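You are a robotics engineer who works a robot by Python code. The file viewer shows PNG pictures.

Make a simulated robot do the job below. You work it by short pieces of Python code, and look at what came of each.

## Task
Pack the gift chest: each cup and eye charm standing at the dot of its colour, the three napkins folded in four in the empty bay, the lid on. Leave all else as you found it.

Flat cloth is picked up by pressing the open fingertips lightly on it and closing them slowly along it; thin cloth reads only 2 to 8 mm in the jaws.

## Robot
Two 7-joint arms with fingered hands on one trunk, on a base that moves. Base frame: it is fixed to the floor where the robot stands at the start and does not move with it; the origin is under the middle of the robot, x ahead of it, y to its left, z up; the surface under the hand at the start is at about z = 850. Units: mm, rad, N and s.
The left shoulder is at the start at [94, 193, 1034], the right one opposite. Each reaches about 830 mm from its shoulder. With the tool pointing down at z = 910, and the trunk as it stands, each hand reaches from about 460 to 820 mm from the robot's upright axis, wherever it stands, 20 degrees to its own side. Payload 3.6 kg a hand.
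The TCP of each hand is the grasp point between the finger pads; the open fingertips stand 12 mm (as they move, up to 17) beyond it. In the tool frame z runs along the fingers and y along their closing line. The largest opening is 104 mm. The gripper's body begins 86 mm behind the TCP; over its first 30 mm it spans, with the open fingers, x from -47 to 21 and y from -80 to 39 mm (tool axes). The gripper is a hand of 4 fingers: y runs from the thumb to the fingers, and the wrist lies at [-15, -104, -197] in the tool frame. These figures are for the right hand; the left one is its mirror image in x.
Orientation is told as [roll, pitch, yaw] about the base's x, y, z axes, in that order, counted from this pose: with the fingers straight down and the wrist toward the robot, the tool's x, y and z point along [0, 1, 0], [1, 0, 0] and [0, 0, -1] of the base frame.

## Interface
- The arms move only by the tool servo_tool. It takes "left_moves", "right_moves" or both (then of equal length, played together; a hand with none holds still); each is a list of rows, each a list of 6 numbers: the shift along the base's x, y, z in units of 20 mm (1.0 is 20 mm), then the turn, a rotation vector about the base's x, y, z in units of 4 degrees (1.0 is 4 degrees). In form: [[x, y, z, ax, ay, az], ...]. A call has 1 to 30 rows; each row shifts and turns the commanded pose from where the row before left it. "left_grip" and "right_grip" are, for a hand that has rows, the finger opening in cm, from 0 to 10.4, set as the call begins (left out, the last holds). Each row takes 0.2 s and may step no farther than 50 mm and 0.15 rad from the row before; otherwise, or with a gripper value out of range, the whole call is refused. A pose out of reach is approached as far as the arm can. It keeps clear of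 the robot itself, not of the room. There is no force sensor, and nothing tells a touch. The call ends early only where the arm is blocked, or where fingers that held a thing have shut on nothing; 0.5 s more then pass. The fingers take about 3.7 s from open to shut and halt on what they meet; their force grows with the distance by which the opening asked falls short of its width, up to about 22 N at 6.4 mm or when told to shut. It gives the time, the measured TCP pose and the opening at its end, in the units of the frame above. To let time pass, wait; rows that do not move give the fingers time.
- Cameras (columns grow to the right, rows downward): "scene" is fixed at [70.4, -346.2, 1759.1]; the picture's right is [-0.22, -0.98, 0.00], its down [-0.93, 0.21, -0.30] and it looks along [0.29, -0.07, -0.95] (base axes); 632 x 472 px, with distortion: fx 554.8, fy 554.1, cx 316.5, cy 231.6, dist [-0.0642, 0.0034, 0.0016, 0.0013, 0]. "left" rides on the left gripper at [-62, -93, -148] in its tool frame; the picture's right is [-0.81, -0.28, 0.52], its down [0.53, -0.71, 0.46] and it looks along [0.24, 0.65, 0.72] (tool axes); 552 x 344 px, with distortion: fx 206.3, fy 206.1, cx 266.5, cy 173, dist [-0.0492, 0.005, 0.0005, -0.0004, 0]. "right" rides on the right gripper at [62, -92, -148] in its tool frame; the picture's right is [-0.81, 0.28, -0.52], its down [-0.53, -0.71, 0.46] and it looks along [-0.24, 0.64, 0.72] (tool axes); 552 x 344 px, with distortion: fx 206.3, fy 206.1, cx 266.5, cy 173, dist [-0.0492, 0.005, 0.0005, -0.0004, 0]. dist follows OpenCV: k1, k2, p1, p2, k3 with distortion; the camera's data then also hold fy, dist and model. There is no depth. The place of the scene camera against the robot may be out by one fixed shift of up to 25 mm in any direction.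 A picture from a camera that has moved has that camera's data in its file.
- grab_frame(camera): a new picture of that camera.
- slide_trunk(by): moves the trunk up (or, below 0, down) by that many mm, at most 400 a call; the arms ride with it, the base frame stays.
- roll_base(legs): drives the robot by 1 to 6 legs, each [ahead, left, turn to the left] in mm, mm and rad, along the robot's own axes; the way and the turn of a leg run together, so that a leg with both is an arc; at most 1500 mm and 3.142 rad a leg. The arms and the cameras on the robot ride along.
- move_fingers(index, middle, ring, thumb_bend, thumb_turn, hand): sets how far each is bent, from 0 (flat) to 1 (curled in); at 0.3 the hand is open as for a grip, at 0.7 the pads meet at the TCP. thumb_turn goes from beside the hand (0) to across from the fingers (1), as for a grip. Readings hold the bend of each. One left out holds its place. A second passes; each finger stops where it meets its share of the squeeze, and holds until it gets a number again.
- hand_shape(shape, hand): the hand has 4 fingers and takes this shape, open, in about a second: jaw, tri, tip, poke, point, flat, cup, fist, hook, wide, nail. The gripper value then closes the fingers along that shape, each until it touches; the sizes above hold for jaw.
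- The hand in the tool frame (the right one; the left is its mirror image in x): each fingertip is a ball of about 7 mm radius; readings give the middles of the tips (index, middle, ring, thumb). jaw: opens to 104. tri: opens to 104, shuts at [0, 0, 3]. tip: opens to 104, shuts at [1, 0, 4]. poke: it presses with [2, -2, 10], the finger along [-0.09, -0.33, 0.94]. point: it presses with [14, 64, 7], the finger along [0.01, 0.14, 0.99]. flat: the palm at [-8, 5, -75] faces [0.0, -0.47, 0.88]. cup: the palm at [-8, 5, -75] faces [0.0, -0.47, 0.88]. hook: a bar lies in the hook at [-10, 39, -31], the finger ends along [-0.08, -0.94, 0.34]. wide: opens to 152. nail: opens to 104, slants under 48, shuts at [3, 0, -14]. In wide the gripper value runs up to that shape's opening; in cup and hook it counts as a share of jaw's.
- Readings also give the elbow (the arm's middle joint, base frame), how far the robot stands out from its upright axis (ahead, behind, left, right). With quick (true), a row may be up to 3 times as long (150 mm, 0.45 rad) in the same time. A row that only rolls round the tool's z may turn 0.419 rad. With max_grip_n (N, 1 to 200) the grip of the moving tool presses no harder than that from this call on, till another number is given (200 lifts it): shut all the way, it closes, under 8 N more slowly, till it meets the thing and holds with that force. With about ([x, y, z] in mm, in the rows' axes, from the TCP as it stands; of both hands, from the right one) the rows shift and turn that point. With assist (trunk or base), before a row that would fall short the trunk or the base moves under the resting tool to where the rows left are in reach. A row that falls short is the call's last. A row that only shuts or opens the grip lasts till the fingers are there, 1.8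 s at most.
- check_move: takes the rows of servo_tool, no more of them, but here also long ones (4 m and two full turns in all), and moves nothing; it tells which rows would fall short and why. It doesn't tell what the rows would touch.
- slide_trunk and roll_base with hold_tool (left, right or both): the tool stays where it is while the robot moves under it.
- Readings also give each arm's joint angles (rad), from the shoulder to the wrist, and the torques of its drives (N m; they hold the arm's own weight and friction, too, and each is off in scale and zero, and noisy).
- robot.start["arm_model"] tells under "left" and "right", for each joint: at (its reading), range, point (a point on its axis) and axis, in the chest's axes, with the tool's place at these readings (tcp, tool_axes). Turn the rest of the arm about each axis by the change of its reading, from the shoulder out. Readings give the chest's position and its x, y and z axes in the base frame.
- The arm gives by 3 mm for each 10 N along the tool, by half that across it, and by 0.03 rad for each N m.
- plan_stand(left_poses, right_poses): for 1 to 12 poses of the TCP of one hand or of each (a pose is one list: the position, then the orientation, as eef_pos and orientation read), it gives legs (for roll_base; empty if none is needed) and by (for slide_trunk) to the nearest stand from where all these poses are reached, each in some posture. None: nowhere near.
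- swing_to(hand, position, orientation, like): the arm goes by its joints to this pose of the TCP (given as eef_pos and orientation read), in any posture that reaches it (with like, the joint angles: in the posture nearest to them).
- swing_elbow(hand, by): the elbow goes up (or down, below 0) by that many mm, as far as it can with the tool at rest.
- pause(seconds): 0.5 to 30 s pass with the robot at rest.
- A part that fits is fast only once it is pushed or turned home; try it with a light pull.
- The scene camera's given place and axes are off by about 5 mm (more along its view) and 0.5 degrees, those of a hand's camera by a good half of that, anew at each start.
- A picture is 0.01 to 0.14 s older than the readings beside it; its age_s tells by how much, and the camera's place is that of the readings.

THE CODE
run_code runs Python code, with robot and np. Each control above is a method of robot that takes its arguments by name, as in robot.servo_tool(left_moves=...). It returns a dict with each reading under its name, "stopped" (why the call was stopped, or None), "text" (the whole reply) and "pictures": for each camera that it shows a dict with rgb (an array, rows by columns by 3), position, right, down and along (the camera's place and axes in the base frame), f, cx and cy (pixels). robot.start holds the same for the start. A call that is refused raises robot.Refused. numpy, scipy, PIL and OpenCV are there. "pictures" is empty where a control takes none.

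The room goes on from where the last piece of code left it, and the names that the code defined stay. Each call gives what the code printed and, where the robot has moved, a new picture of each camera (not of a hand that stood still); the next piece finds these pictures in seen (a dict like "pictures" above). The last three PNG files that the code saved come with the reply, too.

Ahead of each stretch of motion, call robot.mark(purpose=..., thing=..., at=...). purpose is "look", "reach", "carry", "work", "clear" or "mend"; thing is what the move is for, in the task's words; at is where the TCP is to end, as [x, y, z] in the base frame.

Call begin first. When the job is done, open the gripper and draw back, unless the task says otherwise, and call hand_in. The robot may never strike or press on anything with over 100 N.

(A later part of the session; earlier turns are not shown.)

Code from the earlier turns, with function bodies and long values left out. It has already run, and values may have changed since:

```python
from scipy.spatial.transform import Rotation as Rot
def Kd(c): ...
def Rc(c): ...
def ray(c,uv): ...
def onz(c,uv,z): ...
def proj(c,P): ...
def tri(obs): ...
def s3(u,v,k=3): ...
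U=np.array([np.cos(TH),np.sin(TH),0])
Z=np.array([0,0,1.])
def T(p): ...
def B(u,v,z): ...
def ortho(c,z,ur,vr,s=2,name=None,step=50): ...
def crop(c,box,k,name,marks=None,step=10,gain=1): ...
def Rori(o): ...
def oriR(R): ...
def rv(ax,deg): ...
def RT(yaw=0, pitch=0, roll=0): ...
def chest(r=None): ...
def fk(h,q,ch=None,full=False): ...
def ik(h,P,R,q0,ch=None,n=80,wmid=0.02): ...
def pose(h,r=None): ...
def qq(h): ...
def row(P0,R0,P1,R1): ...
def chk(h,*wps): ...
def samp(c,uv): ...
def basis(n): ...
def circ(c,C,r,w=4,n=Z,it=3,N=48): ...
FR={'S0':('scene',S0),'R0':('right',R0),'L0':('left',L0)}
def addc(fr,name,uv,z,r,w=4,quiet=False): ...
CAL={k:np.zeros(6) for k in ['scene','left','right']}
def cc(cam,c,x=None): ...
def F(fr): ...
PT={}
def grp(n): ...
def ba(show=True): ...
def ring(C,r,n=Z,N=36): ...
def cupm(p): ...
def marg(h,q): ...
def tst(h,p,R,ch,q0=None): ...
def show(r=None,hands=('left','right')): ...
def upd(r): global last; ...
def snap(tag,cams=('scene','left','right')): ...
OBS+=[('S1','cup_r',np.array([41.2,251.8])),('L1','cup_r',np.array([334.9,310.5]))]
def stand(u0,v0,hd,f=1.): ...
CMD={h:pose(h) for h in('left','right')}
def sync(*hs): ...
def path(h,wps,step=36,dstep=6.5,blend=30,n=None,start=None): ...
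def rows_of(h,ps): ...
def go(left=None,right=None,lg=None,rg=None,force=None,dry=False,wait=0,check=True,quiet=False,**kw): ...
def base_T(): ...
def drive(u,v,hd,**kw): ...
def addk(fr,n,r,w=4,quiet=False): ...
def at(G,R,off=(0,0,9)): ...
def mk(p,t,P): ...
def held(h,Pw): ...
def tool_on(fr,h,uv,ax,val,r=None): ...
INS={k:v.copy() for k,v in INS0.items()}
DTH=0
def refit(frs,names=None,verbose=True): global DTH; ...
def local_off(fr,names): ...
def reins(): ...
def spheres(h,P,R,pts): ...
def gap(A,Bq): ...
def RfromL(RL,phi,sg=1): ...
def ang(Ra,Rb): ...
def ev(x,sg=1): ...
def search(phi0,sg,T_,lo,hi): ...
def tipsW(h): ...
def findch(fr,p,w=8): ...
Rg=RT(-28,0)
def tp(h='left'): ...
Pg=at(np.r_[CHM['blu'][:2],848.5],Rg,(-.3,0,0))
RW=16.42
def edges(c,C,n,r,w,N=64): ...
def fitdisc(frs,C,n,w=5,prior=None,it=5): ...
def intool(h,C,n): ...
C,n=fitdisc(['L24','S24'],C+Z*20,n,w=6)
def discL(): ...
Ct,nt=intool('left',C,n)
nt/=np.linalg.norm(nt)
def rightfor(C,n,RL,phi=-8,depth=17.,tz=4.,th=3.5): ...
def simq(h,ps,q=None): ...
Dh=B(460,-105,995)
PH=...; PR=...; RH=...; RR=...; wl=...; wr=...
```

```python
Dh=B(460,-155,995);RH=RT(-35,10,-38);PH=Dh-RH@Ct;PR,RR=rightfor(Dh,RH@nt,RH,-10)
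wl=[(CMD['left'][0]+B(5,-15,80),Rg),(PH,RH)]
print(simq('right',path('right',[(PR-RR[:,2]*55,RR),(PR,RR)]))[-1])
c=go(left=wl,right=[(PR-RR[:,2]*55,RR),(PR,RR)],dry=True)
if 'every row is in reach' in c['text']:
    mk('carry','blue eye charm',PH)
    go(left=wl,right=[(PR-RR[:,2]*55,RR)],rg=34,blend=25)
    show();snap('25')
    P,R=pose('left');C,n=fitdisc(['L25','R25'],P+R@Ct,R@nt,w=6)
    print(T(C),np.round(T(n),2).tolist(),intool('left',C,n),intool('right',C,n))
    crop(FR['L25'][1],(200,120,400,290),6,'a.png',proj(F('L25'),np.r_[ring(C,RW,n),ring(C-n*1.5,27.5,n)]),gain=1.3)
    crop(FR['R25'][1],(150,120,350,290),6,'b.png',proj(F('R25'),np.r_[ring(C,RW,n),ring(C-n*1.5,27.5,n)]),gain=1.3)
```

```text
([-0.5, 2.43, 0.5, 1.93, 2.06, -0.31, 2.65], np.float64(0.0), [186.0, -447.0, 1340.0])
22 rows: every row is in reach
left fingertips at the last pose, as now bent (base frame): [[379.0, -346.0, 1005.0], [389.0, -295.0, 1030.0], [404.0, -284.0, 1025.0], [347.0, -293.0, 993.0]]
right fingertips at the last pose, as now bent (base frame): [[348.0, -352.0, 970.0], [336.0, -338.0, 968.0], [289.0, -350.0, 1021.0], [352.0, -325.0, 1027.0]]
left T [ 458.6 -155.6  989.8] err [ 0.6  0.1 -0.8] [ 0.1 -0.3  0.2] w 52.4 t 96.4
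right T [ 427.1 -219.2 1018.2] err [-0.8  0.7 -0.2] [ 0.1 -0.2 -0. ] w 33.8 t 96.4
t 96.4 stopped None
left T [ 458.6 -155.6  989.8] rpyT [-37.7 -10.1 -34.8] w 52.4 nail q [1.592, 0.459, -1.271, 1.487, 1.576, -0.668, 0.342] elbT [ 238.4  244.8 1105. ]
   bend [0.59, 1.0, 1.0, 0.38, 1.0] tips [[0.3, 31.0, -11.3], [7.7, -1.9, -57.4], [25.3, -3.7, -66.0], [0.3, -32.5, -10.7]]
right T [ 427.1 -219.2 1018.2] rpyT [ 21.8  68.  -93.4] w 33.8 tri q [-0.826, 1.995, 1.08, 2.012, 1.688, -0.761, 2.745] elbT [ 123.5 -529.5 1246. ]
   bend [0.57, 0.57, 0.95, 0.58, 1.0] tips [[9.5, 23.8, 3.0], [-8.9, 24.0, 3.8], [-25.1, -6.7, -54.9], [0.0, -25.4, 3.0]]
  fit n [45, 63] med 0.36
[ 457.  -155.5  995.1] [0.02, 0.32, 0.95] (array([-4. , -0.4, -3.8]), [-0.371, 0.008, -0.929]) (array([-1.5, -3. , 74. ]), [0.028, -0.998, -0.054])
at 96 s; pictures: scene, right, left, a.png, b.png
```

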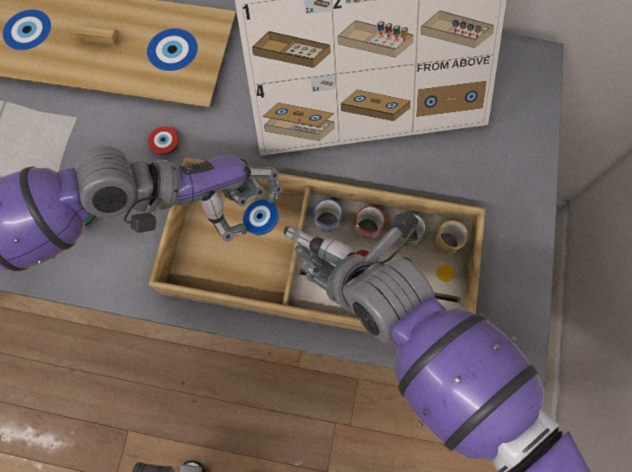

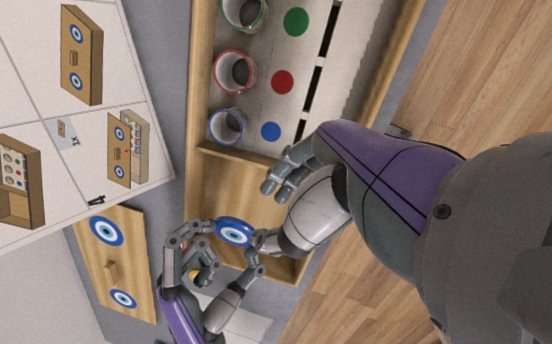

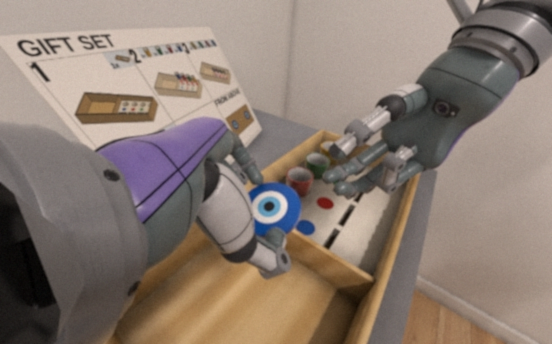

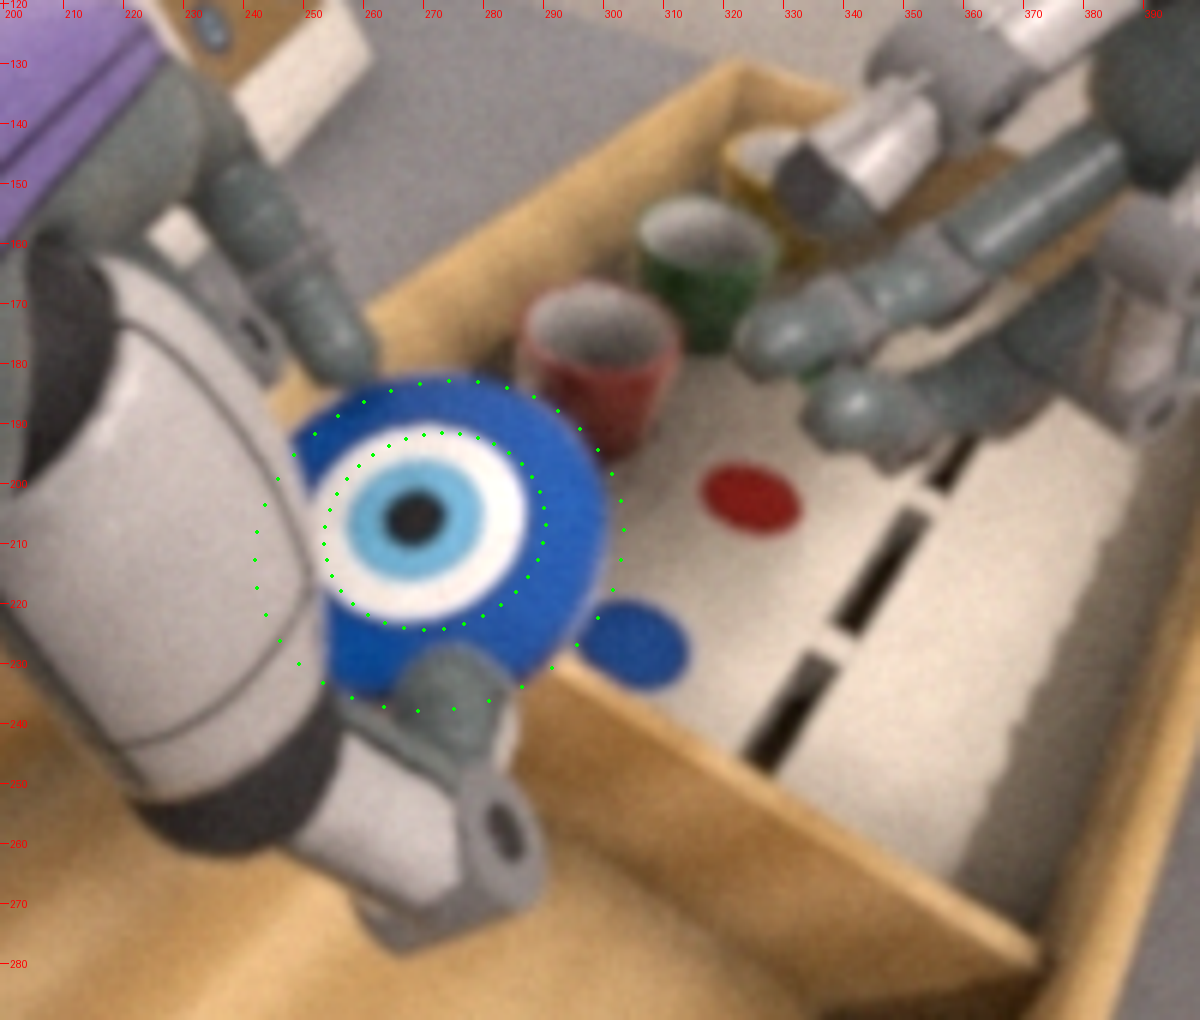

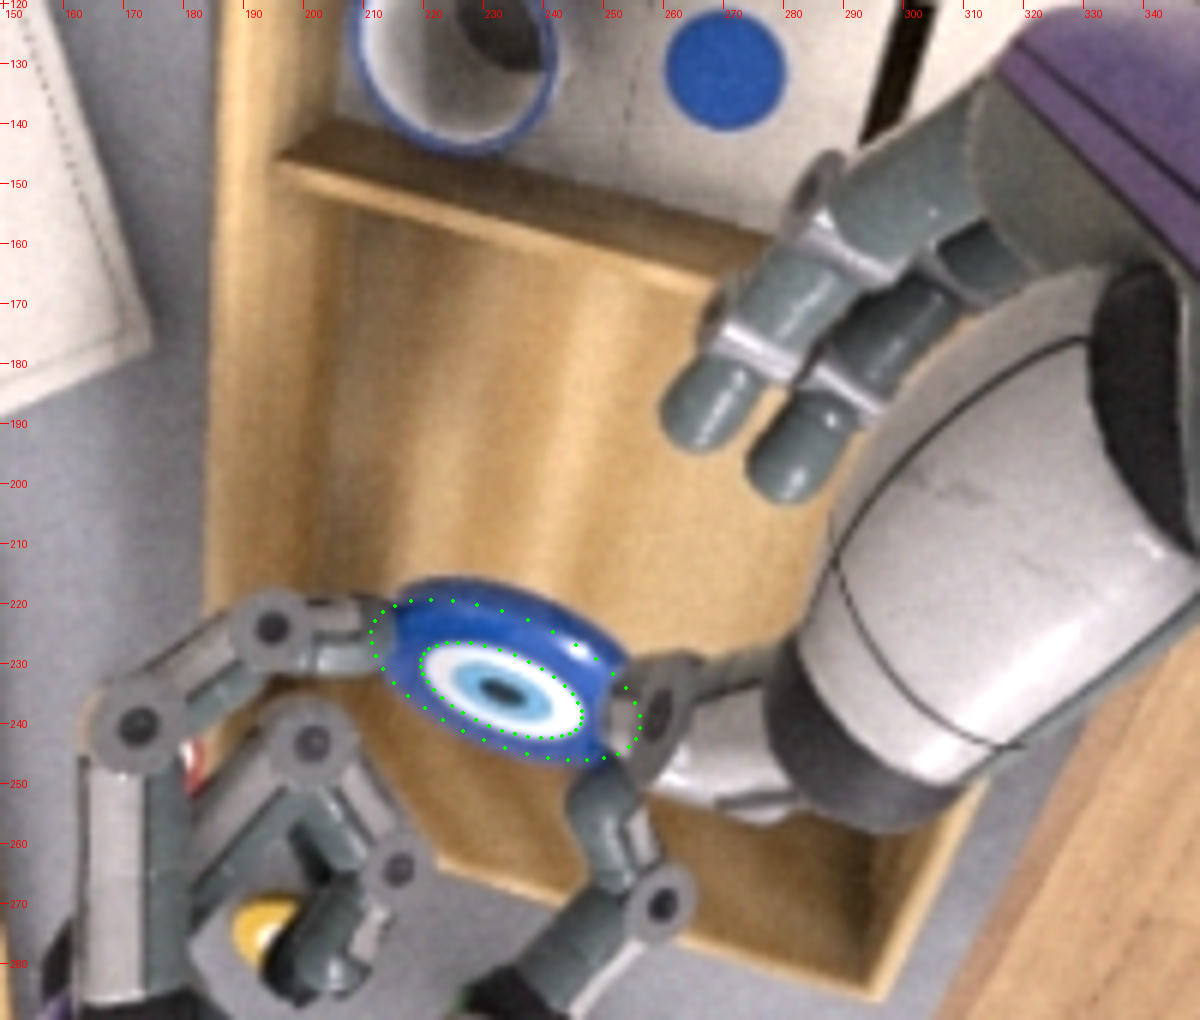

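```python
P,R=pose('left');C0=P+R@Ct;n0=R@nt
for fr in('L25','R25','S25'):
    C,n=fitdisc([fr],C0,n0,w=6,prior=lambda c,nn:(nn-n0)/.05);print(fr,T(C),intool('left',C,n),intool('right',C,n));OBS.append((fr,'x25',proj(F(fr),C)))
for n_ in('d5','d6','d7'): addk('R25',n_,14.75,5)
for n_ in('d6',): addk('L25',n_,14.75,6)
for n_ in('d6','d7','d8'): addk('L12',n_,14.75,quiet=True);addk('L13',n_,14.75)
addk('R25','lid1',32,8);addk('R25','lid2',32,8)
ba(False);print({k:np.round(v,2).tolist() for k,v in CAL.items()});print(T(PT['x25']),[(f,(proj(F(f),PT['x25'])-uv).round(1).tolist()) for f,m,uv in OBS if m=='x25'])
tw=np.r_[tipsW('right')[[0,1,3]],tipsW('left')[[0,3]]]
crop(FR['L25'][1],(230,120,400,260),8,'a.png',proj(F('L25'),tw),gain=1.3)
crop(FR['R25'][1],(180,160,320,290),8,'b.png',proj(F('R25'),tw),gain=1.3)
crop(FR['S25'][1],(200,160,340,280),8,'c.png',proj(F('S25'),tw),gain=1.3)
```

```text
fit n [51] med 0.03
L25 [ 459.8 -154.5  995.6] (array([-2.3,  1.4, -5.4]), [-0.364, -0.006, -0.932]) (array([ 0.7, -4. , 75.8]), [0.016, -0.999, -0.044])
  fit n [64] med 0.09
R25 [ 457.1 -152.7  992.4] (array([-0.7, -2.4, -3.3]), [-0.38, 0.01, -0.925]) (array([-2.9, -1.6, 77.4]), [0.028, -0.998, -0.064])
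  fit n [64] med 0.06
S25 [ 461.3 -154.7  992.1] (array([ 0.6,  2.1, -3. ]), [-0.378, -0.015, -0.926]) (array([ 1.7, -0.7, 77.5]), [0.003, -0.998, -0.057])
R25 d5 [-3.6  0.   0. ] 14.74 0.06
R25 d6 [-3.5  0.3  0. ] 14.73 0.07
R25 d7 [-3.4  0.7  0. ] 14.78 0.05
L25 d6 [-0.3 -0.1  0. ] 14.18 0.12
L13 d6 [-0.6  0.6  0. ] 14.2 0.1
L13 d7 [-0.4  0.8  0. ] 14.24 0.1
L13 d8 [-0.4  0.7  0. ] 14.14 0.12
R25 lid1 [-4.9 -0.   0. ] 31.51 0.19
R25 lid2 [-5.1  0.2  0. ] 31.67 0.48
{'scene': [-9.5, -4.31, 8.78, 0.47, 0.47, -0.08], 'left': [-1.23, 2.98, -2.54, -0.04, -0.14, -0.13], 'right': [-3.82, 0.13, -0.83, -0.04, 0.3, 0.17]}
[ 459.2 -154.3  994.2] [('L25', [-0.1, 0.1]), ('R25', [-0.6, -0.3]), ('S25', [-0.1, 0.0])]
at 96 s; pictures: a.png, b.png, c.png
```

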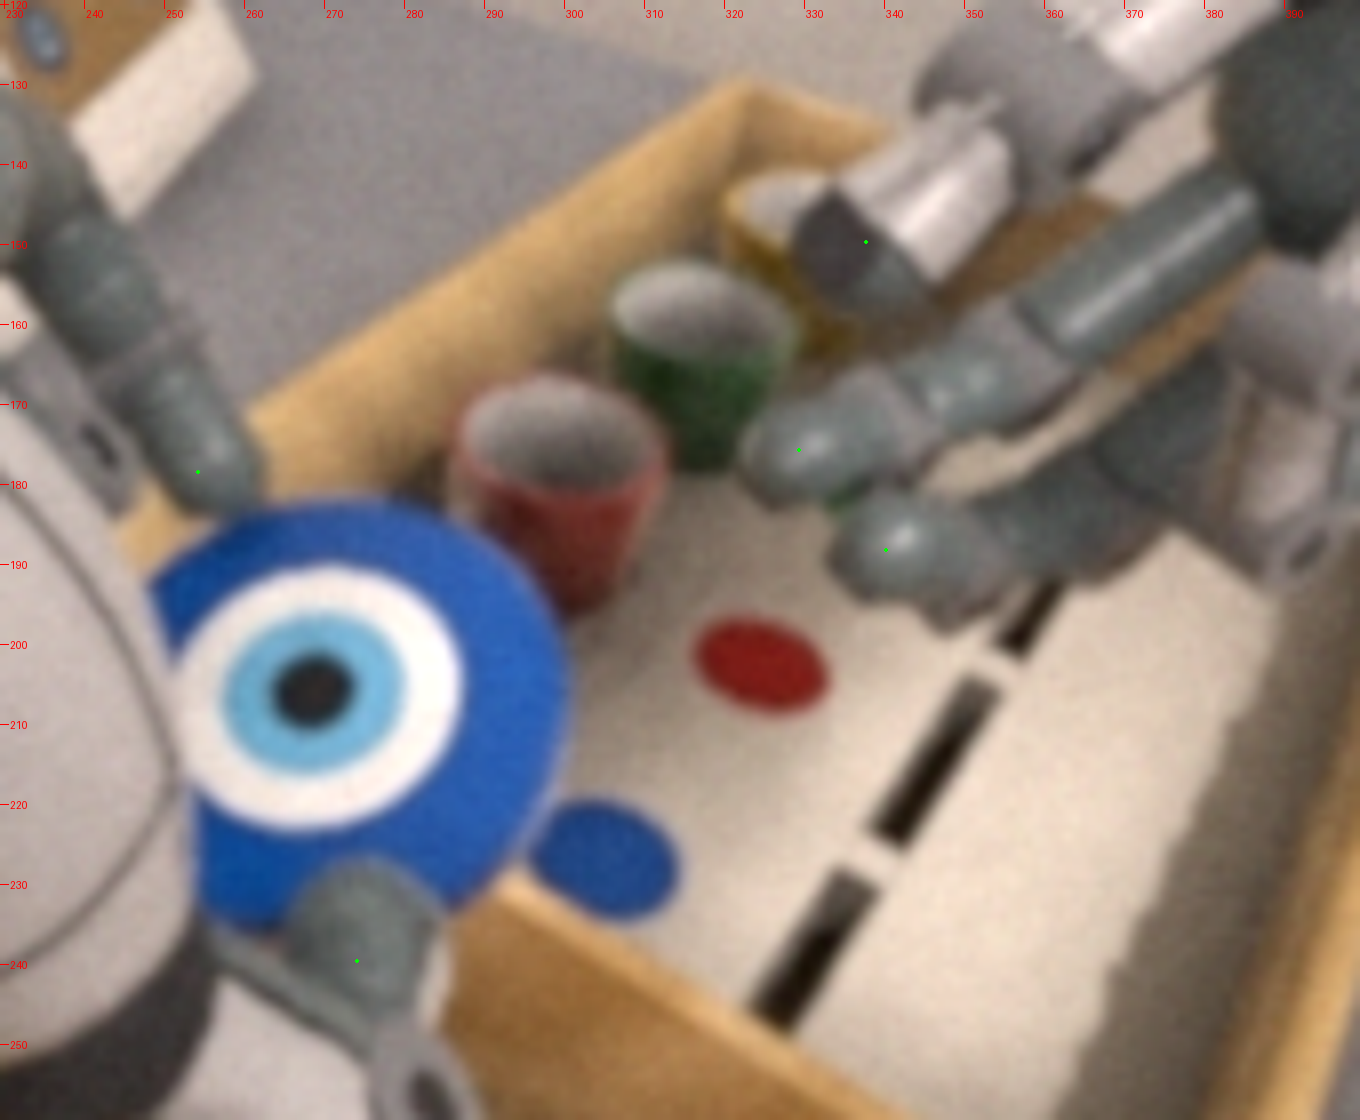

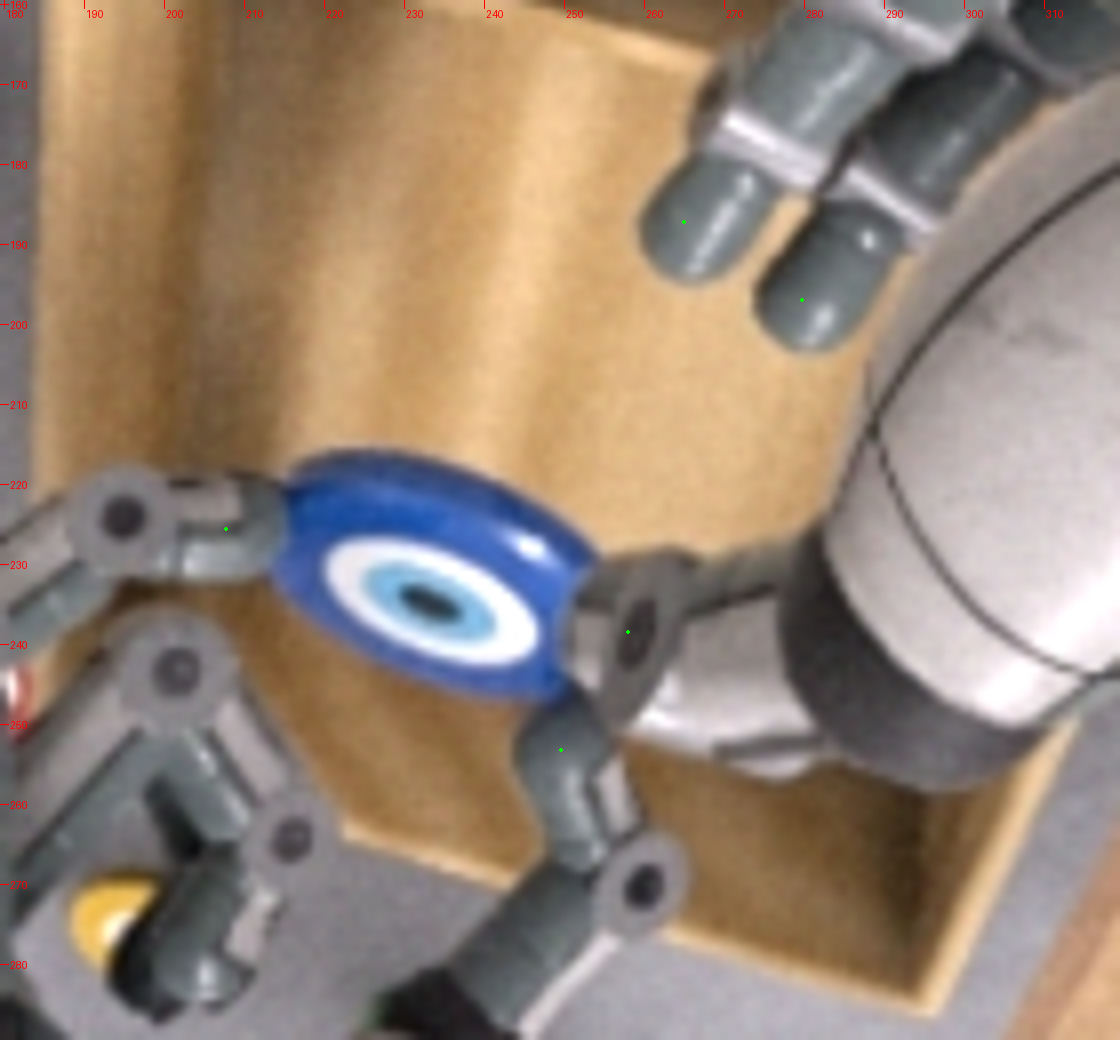

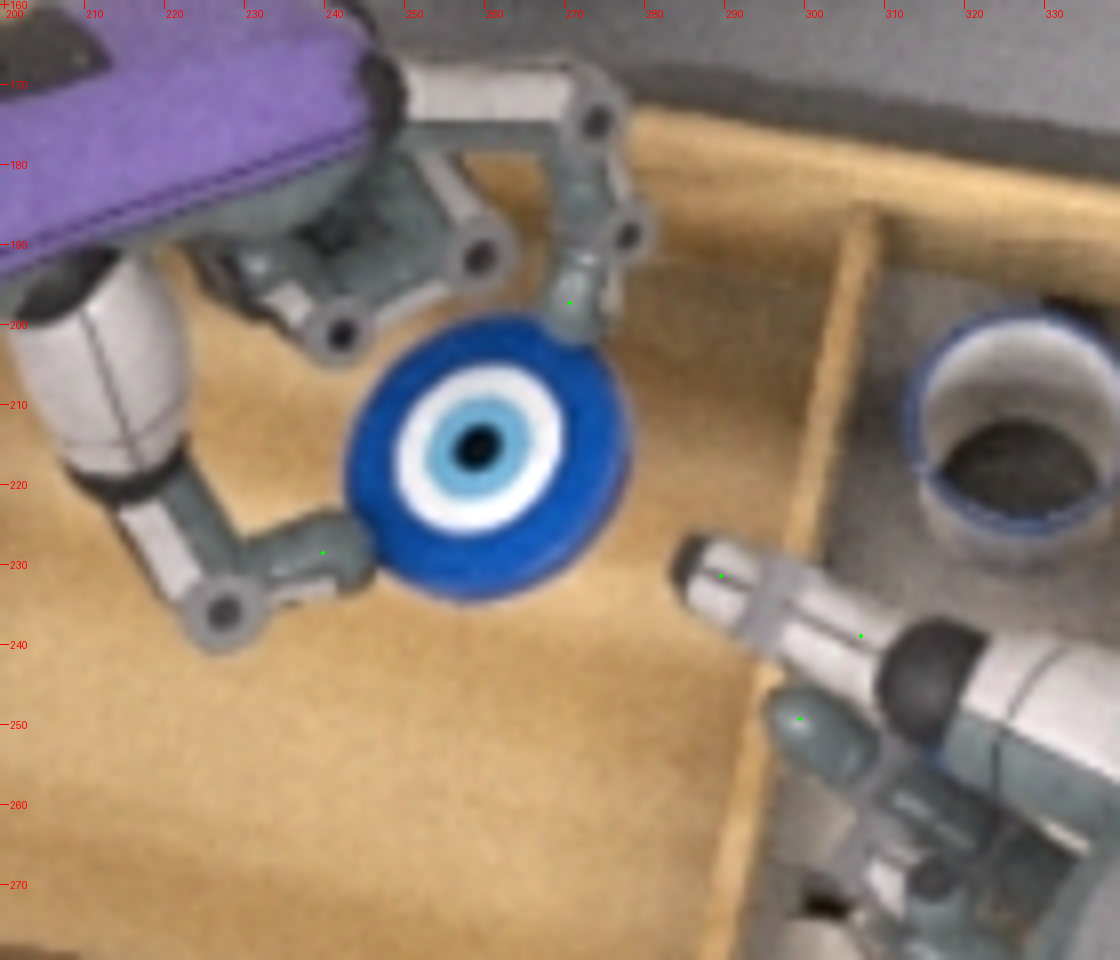

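```python
reins();refit(['S14'],['d1','d2','d3','d4'],False)
C,n=fitdisc(['L25','R25','S25'],PT['x25'],n0);print(T(C),intool('left',C,n),intool('right',C,n))
PR,RR=rightfor(C,n,RH,-10);PR=PR+RR[:,1]*.5
mk('reach','blue eye charm',PR)
err=pose('right')[0]-CMD['right'][0]
go(right=[(PR-err,RR)],step=20)
go(right=[],rg=0,force=10)
show();snap('26')
C,n=fitdisc(['L26','S26'],C,n);print(T(C),intool('left',C,n),intool('right',C,n))
crop(FR['L26'][1],(200,120,400,290),6,'a.png',proj(F('L26'),np.r_[ring(C,RW,n),tipsW('right')]),gain=1.3)
crop(FR['R26'][1],(180,130,340,290),7,'b.png',proj(F('R26'),np.r_[ring(C,RW,n),ring(C-n*1.5,27.5,n)]),gain=1.3)
```

```text
chest yaw 0.22 {'h1': [513.2, -248.4], 'h2': [513.4, -316.4], 'h3': [513.6, -384.4], 's1': [417.1, -248.8], 's4': [417.8, -453.1], 'c': [456.0, -247.3]}
  fit n [51, 62, 64] med 0.17
[ 458.9 -154.4  994.4] (array([-1.9,  0.4, -4.4]), [-0.374, 0.001, -0.928]) (array([-0.3, -2.9, 76. ]), [0.021, -0.998, -0.055])
right T [ 449.7 -173.6  996.3] err [-1.   0.7 -0.7] [0.  0.1 0.1] w 33.8 t 97.7
right T [ 449.6 -173.8  996.5] err [-1.1  0.5 -0.5] [0.  0.1 0.1] w 1.4 t 100.2
t 100.2 stopped None
left T [ 458.4 -155.6  990.4] rpyT [-38.  -10.  -34.9] w 52.2 nail q [1.587, 0.457, -1.267, 1.482, 1.588, -0.672, 0.33] elbT [ 237.9  243.5 1105. ]
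   bend [0.59, 1.0, 1.0, 0.38, 1.0] tips [[0.3, 31.0, -11.3], [7.7, -1.9, -57.4], [25.3, -3.7, -66.0], [0.3, -32.5, -10.7]]
right T [ 449.6 -173.8  996.5] rpyT [ 22.1  71.4 -93.3] w 1.4 tri q [-0.846, 2.171, 0.983, 1.934, 1.686, -0.569, 2.827] elbT [ 166.8 -498.8 1255. ]
   bend [0.66, 0.68, 1.0, 0.7, 1.0] tips [[9.3, 8.7, 4.9], [-8.3, 10.3, 3.4], [-25.0, -6.4, -64.3], [0.4, -7.9, 3.4]]
  fit n [42, 56] med 0.07
[ 458.9 -154.6  994.6] (array([-1.7,  0.6, -4. ]), [-0.464, -0.01, -0.886]) (array([ 0.3, -4.5, 21. ]), [-0.028, -0.995, -0.091])
at 100 s; pictures: scene, right, a.png, b.png
```

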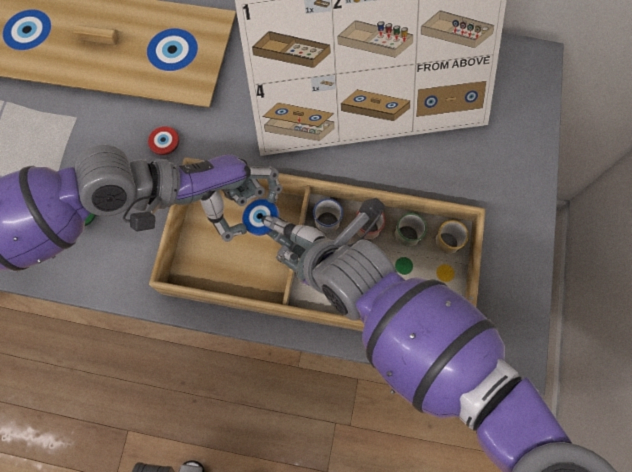

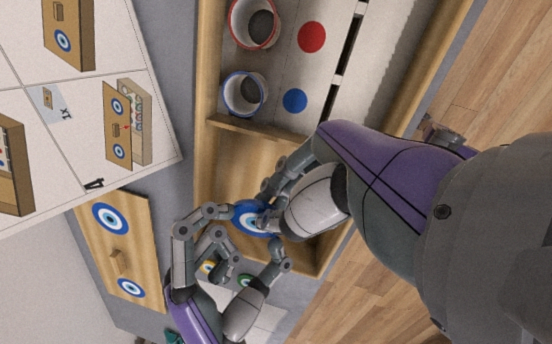

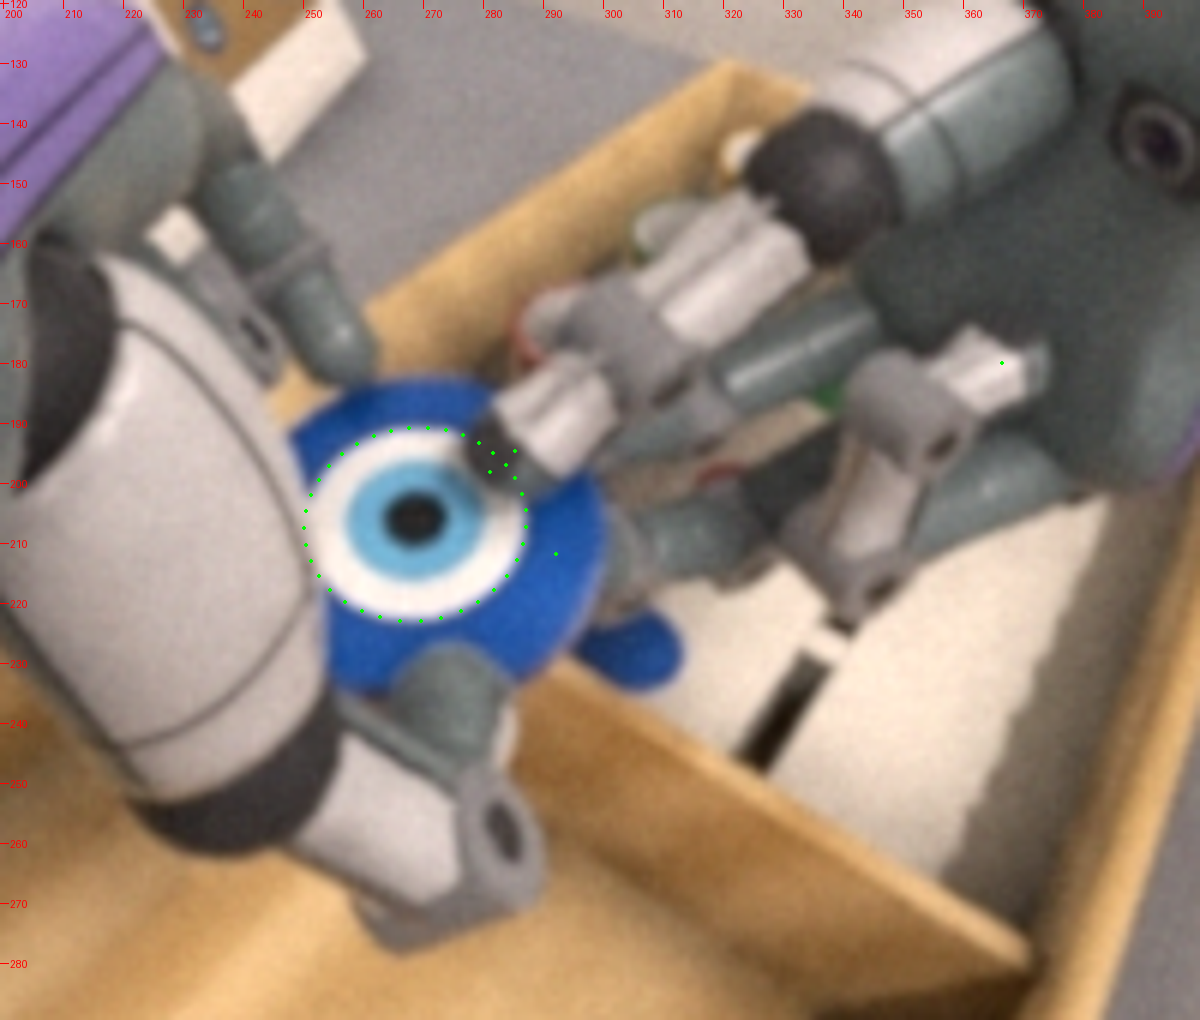

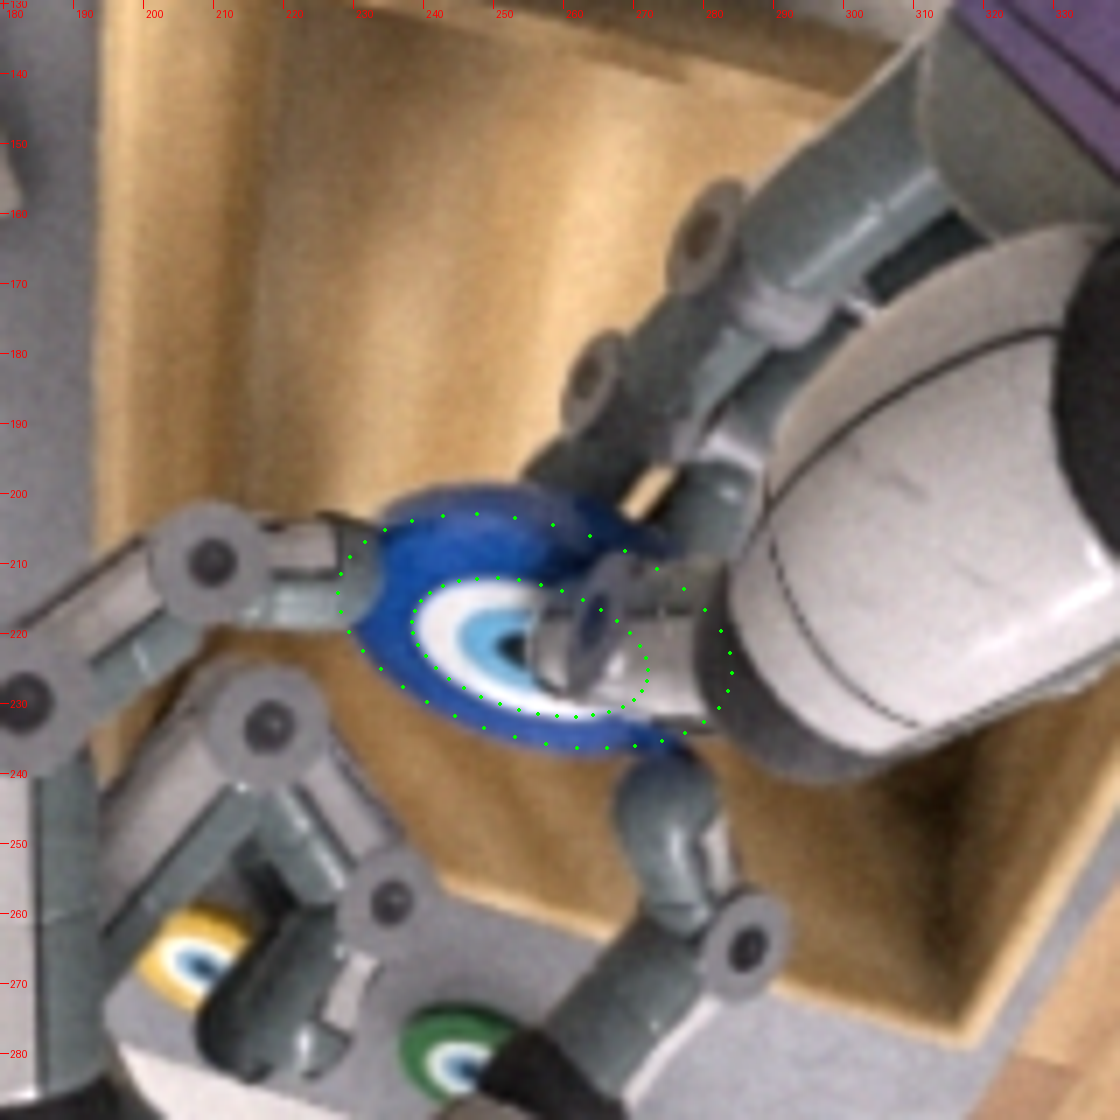

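```python
PL,RL=CMD['left']
mk('clear','blue eye charm',PL+RL@[22,0,-28])
go(left=[],lg=64)
go(left=[(PL+RL@[22,0,-28],RL)],step=20)
snap('27');show(hands=['right'])
C,n=fitdisc(['L27','S27','R27'],C,n);print(T(C),intool('right',C,n))
for fr in('L27','S27','R27'):
    c_,n_=fitdisc([fr],C,n,prior=lambda c,nn:(c-C)/1.5);print(fr,intool('right',c_,n_))
crop(FR['L27'][1],(220,120,420,290),6,'a.png',proj(F('L27'),np.r_[ring(C,RW,n),ring(C-n*1.5,27.5,n)]),gain=1.3)
crop(FR['R27'][1],(180,130,340,290),7,'b.png',proj(F('R27'),np.r_[ring(C,RW,n),ring(C-n*1.5,27.5,n),ring(C-n*6,27.5,n)]),gain=1.3)
```

```text
left T [ 458.3 -155.6  990.4] err [ 0.3  0.  -0.2] [-0.  -0.   0.1] w 63.7 t 101.7
left T [ 476.5 -126.5  999.1] err [-0.1 -0.   0.1] [-0.  -0.   0.1] w 63.7 t 102.7
t 102.7 stopped None
right T [ 449.8 -173.7  996.5] rpyT [ 22.2  71.4 -93.2] w 1.4 tri q [-0.846, 2.173, 0.983, 1.934, 1.686, -0.569, 2.827] elbT [ 166.8 -498.8 1255. ]
   bend [0.67, 0.68, 1.0, 0.7, 1.0] tips [[9.3, 8.7, 4.9], [-8.9, 9.3, 4.3], [-25.0, -5.2, -66.0], [0.4, -7.9, 3.4]]
  fit n [56, 55, 44] med 0.12
[ 458.8 -153.9  994.5] (array([-0.1, -4.5, 21.3]), [-0.034, -0.998, -0.054])
  fit n [56] med 0.05
L27 (array([-0.3, -5.2, 21.6]), [-0.043, -0.997, -0.062])
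  fit n [55] med 0.07
S27 (array([ 0.1, -2.7, 22.4]), [-0.037, -0.996, -0.085])
  fit n [43] med 0.07
R27 (array([-0.8, -4.4, 21. ]), [-0.04, -0.997, -0.07])
at 103 s; pictures: scene, left, a.png, b.png
```

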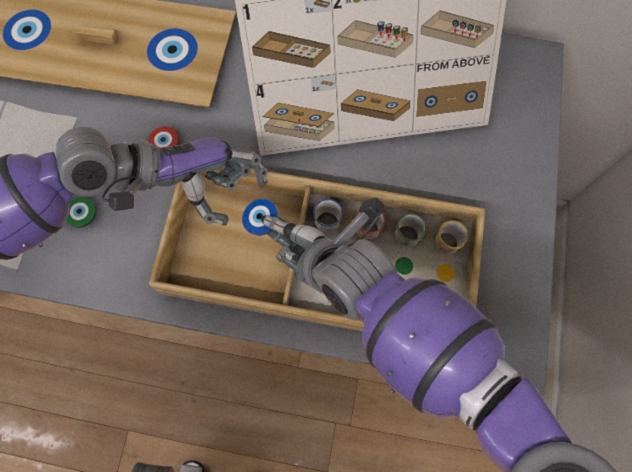

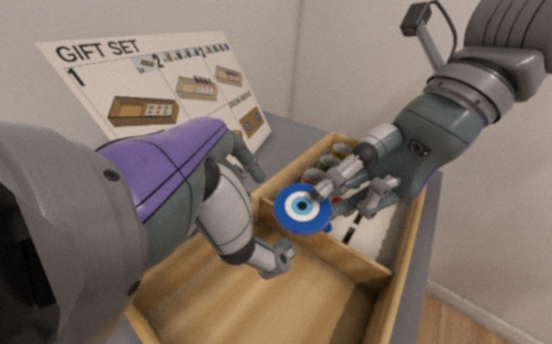

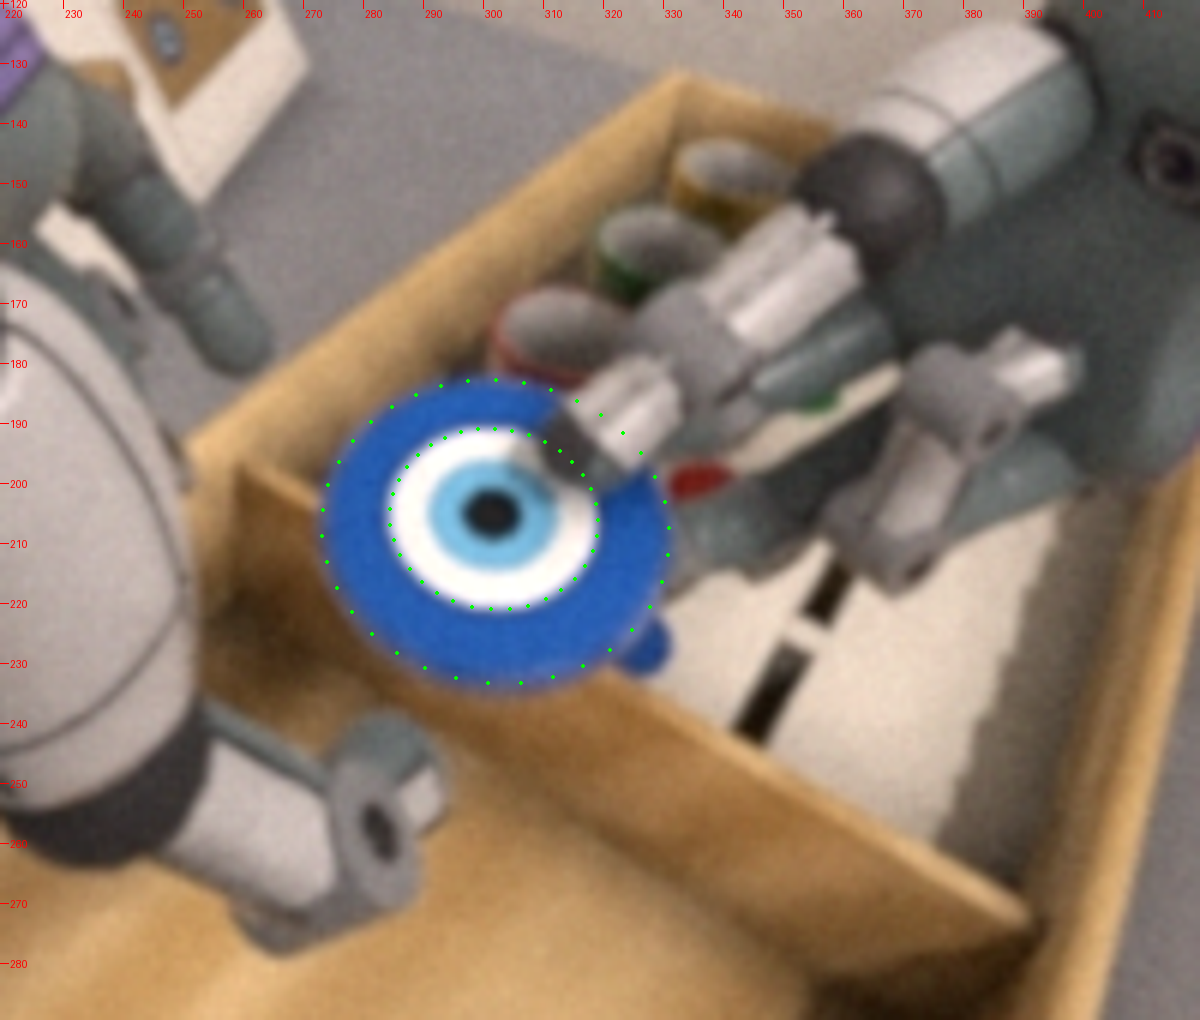

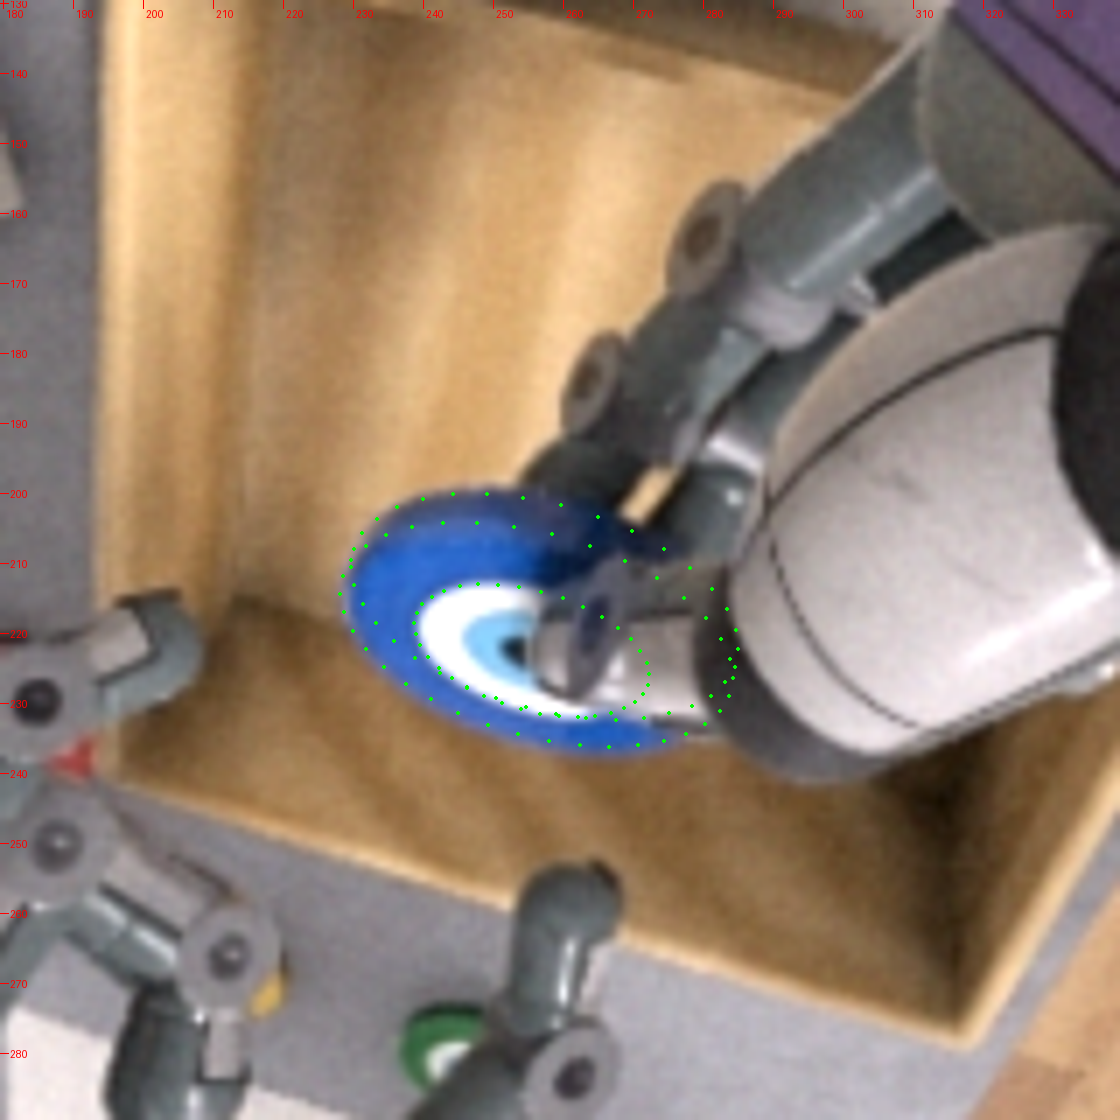

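```python
def unit(v): v=np.array(v,float);return v/np.linalg.norm(v)
def align(a,b):
    ax=np.cross(a,b);s=np.linalg.norm(ax);return np.eye(3) if s<1e-9 else Rot.from_rotvec(ax/s*np.arctan2(s,a@b)).as_matrix()
THK=7.4
def slotpose(i,Cf,nf,zc,lean=12,off=np.zeros(3)):
    R=RT(DTH,0,lean);nW=-(rv(Z,DTH)@U);R=align(R@nf,nW)@R
    return np.r_[INS['s%d'%i][:2],zc]+off-R@(Cf-nf*THK/2),R
Cf=np.array([-.3,-4.3,21.3]);nf=unit([-.038,-.997,-.065])
Ps,Rs=slotpose(1,Cf,nf,910)
mk('carry','blue eye charm',Ps-Z*23)
PR,RR=CMD['right']
go(right=[(PR-RR[:,2]*35,RR),(Ps+Z*55,Rs),(Ps,Rs,22)],blend=20)
snap('28');show(hands=['right'])
P,R=pose('right');C,n=fitdisc(['R28'],P+R@Cf,R@nf,prior=lambda c,nn:(c-P-R@Cf)/1.);print(T(C),T(n).round(3).tolist(),intool('right',C,n))
d=local_off('R28',['d1']);d=local_off('L28',['d1']) if False else d
def slotpts(i,off=np.zeros(3),dz=0):
    Rz=rv(Z,DTH);return np.array([INS['s%d'%i]+off+Rz@B(a,b,dz) for a in(-4.75,4.75) for b in np.linspace(-29,29,9)])
for fr,box,nm in(('R28',(190,150,330,300),'a.png'),('L28',(270,130,450,320),'b.png'),('S28',(280,220,380,320),'c.png')):
    crop(FR[fr][1],box,7 if fr[0]!='S' else 10,nm,proj(F(fr),np.r_[ring(C,RW,n,24),slotpts(1),slotpts(2)]),gain=1.4)
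```

```text
right T [ 415.  -253.3  930.8] err [-1.3 -0.1 -0.3] [ 0.3 -0.  -0.1] w 0.2 t 107.7
t 107.7 stopped None
right T [ 415.  -253.3  930.8] rpyT [12.3 -3.1 -2.8] w 0.2 tri q [-0.787, 2.122, 0.778, 2.128, 0.627, -0.737, 1.74] elbT [ 151.9 -509.6 1256. ]
   bend [0.67, 0.68, 1.0, 0.7, 1.0] tips [[7.8, 8.3, 5.4], [-8.9, 9.3, 4.3], [-25.2, -3.9, -65.7], [0.9, -8.3, 3.6]]
  fit n [19] med 0.04
[ 412.1 -249.   909.9] [-0.999, 0.029, -0.03] (array([-0.4, -4.2, 21.1]), [-0.014, -1.0, -0.028])
d1 [-1.1  0.8  0. ] 14.61 0.41
numpy/_core/fromnumeric.py:3860: RuntimeWarning: Mean of empty slice.
  return _methods._mean(a, axis=axis, dtype=dtype,
numpy/_core/_methods.py:144: RuntimeWarning: invalid value encountered in scalar divide
  ret = ret.dtype.type(ret / rcount)
at 108 s; pictures: scene, right, a.png, b.png, c.png
```

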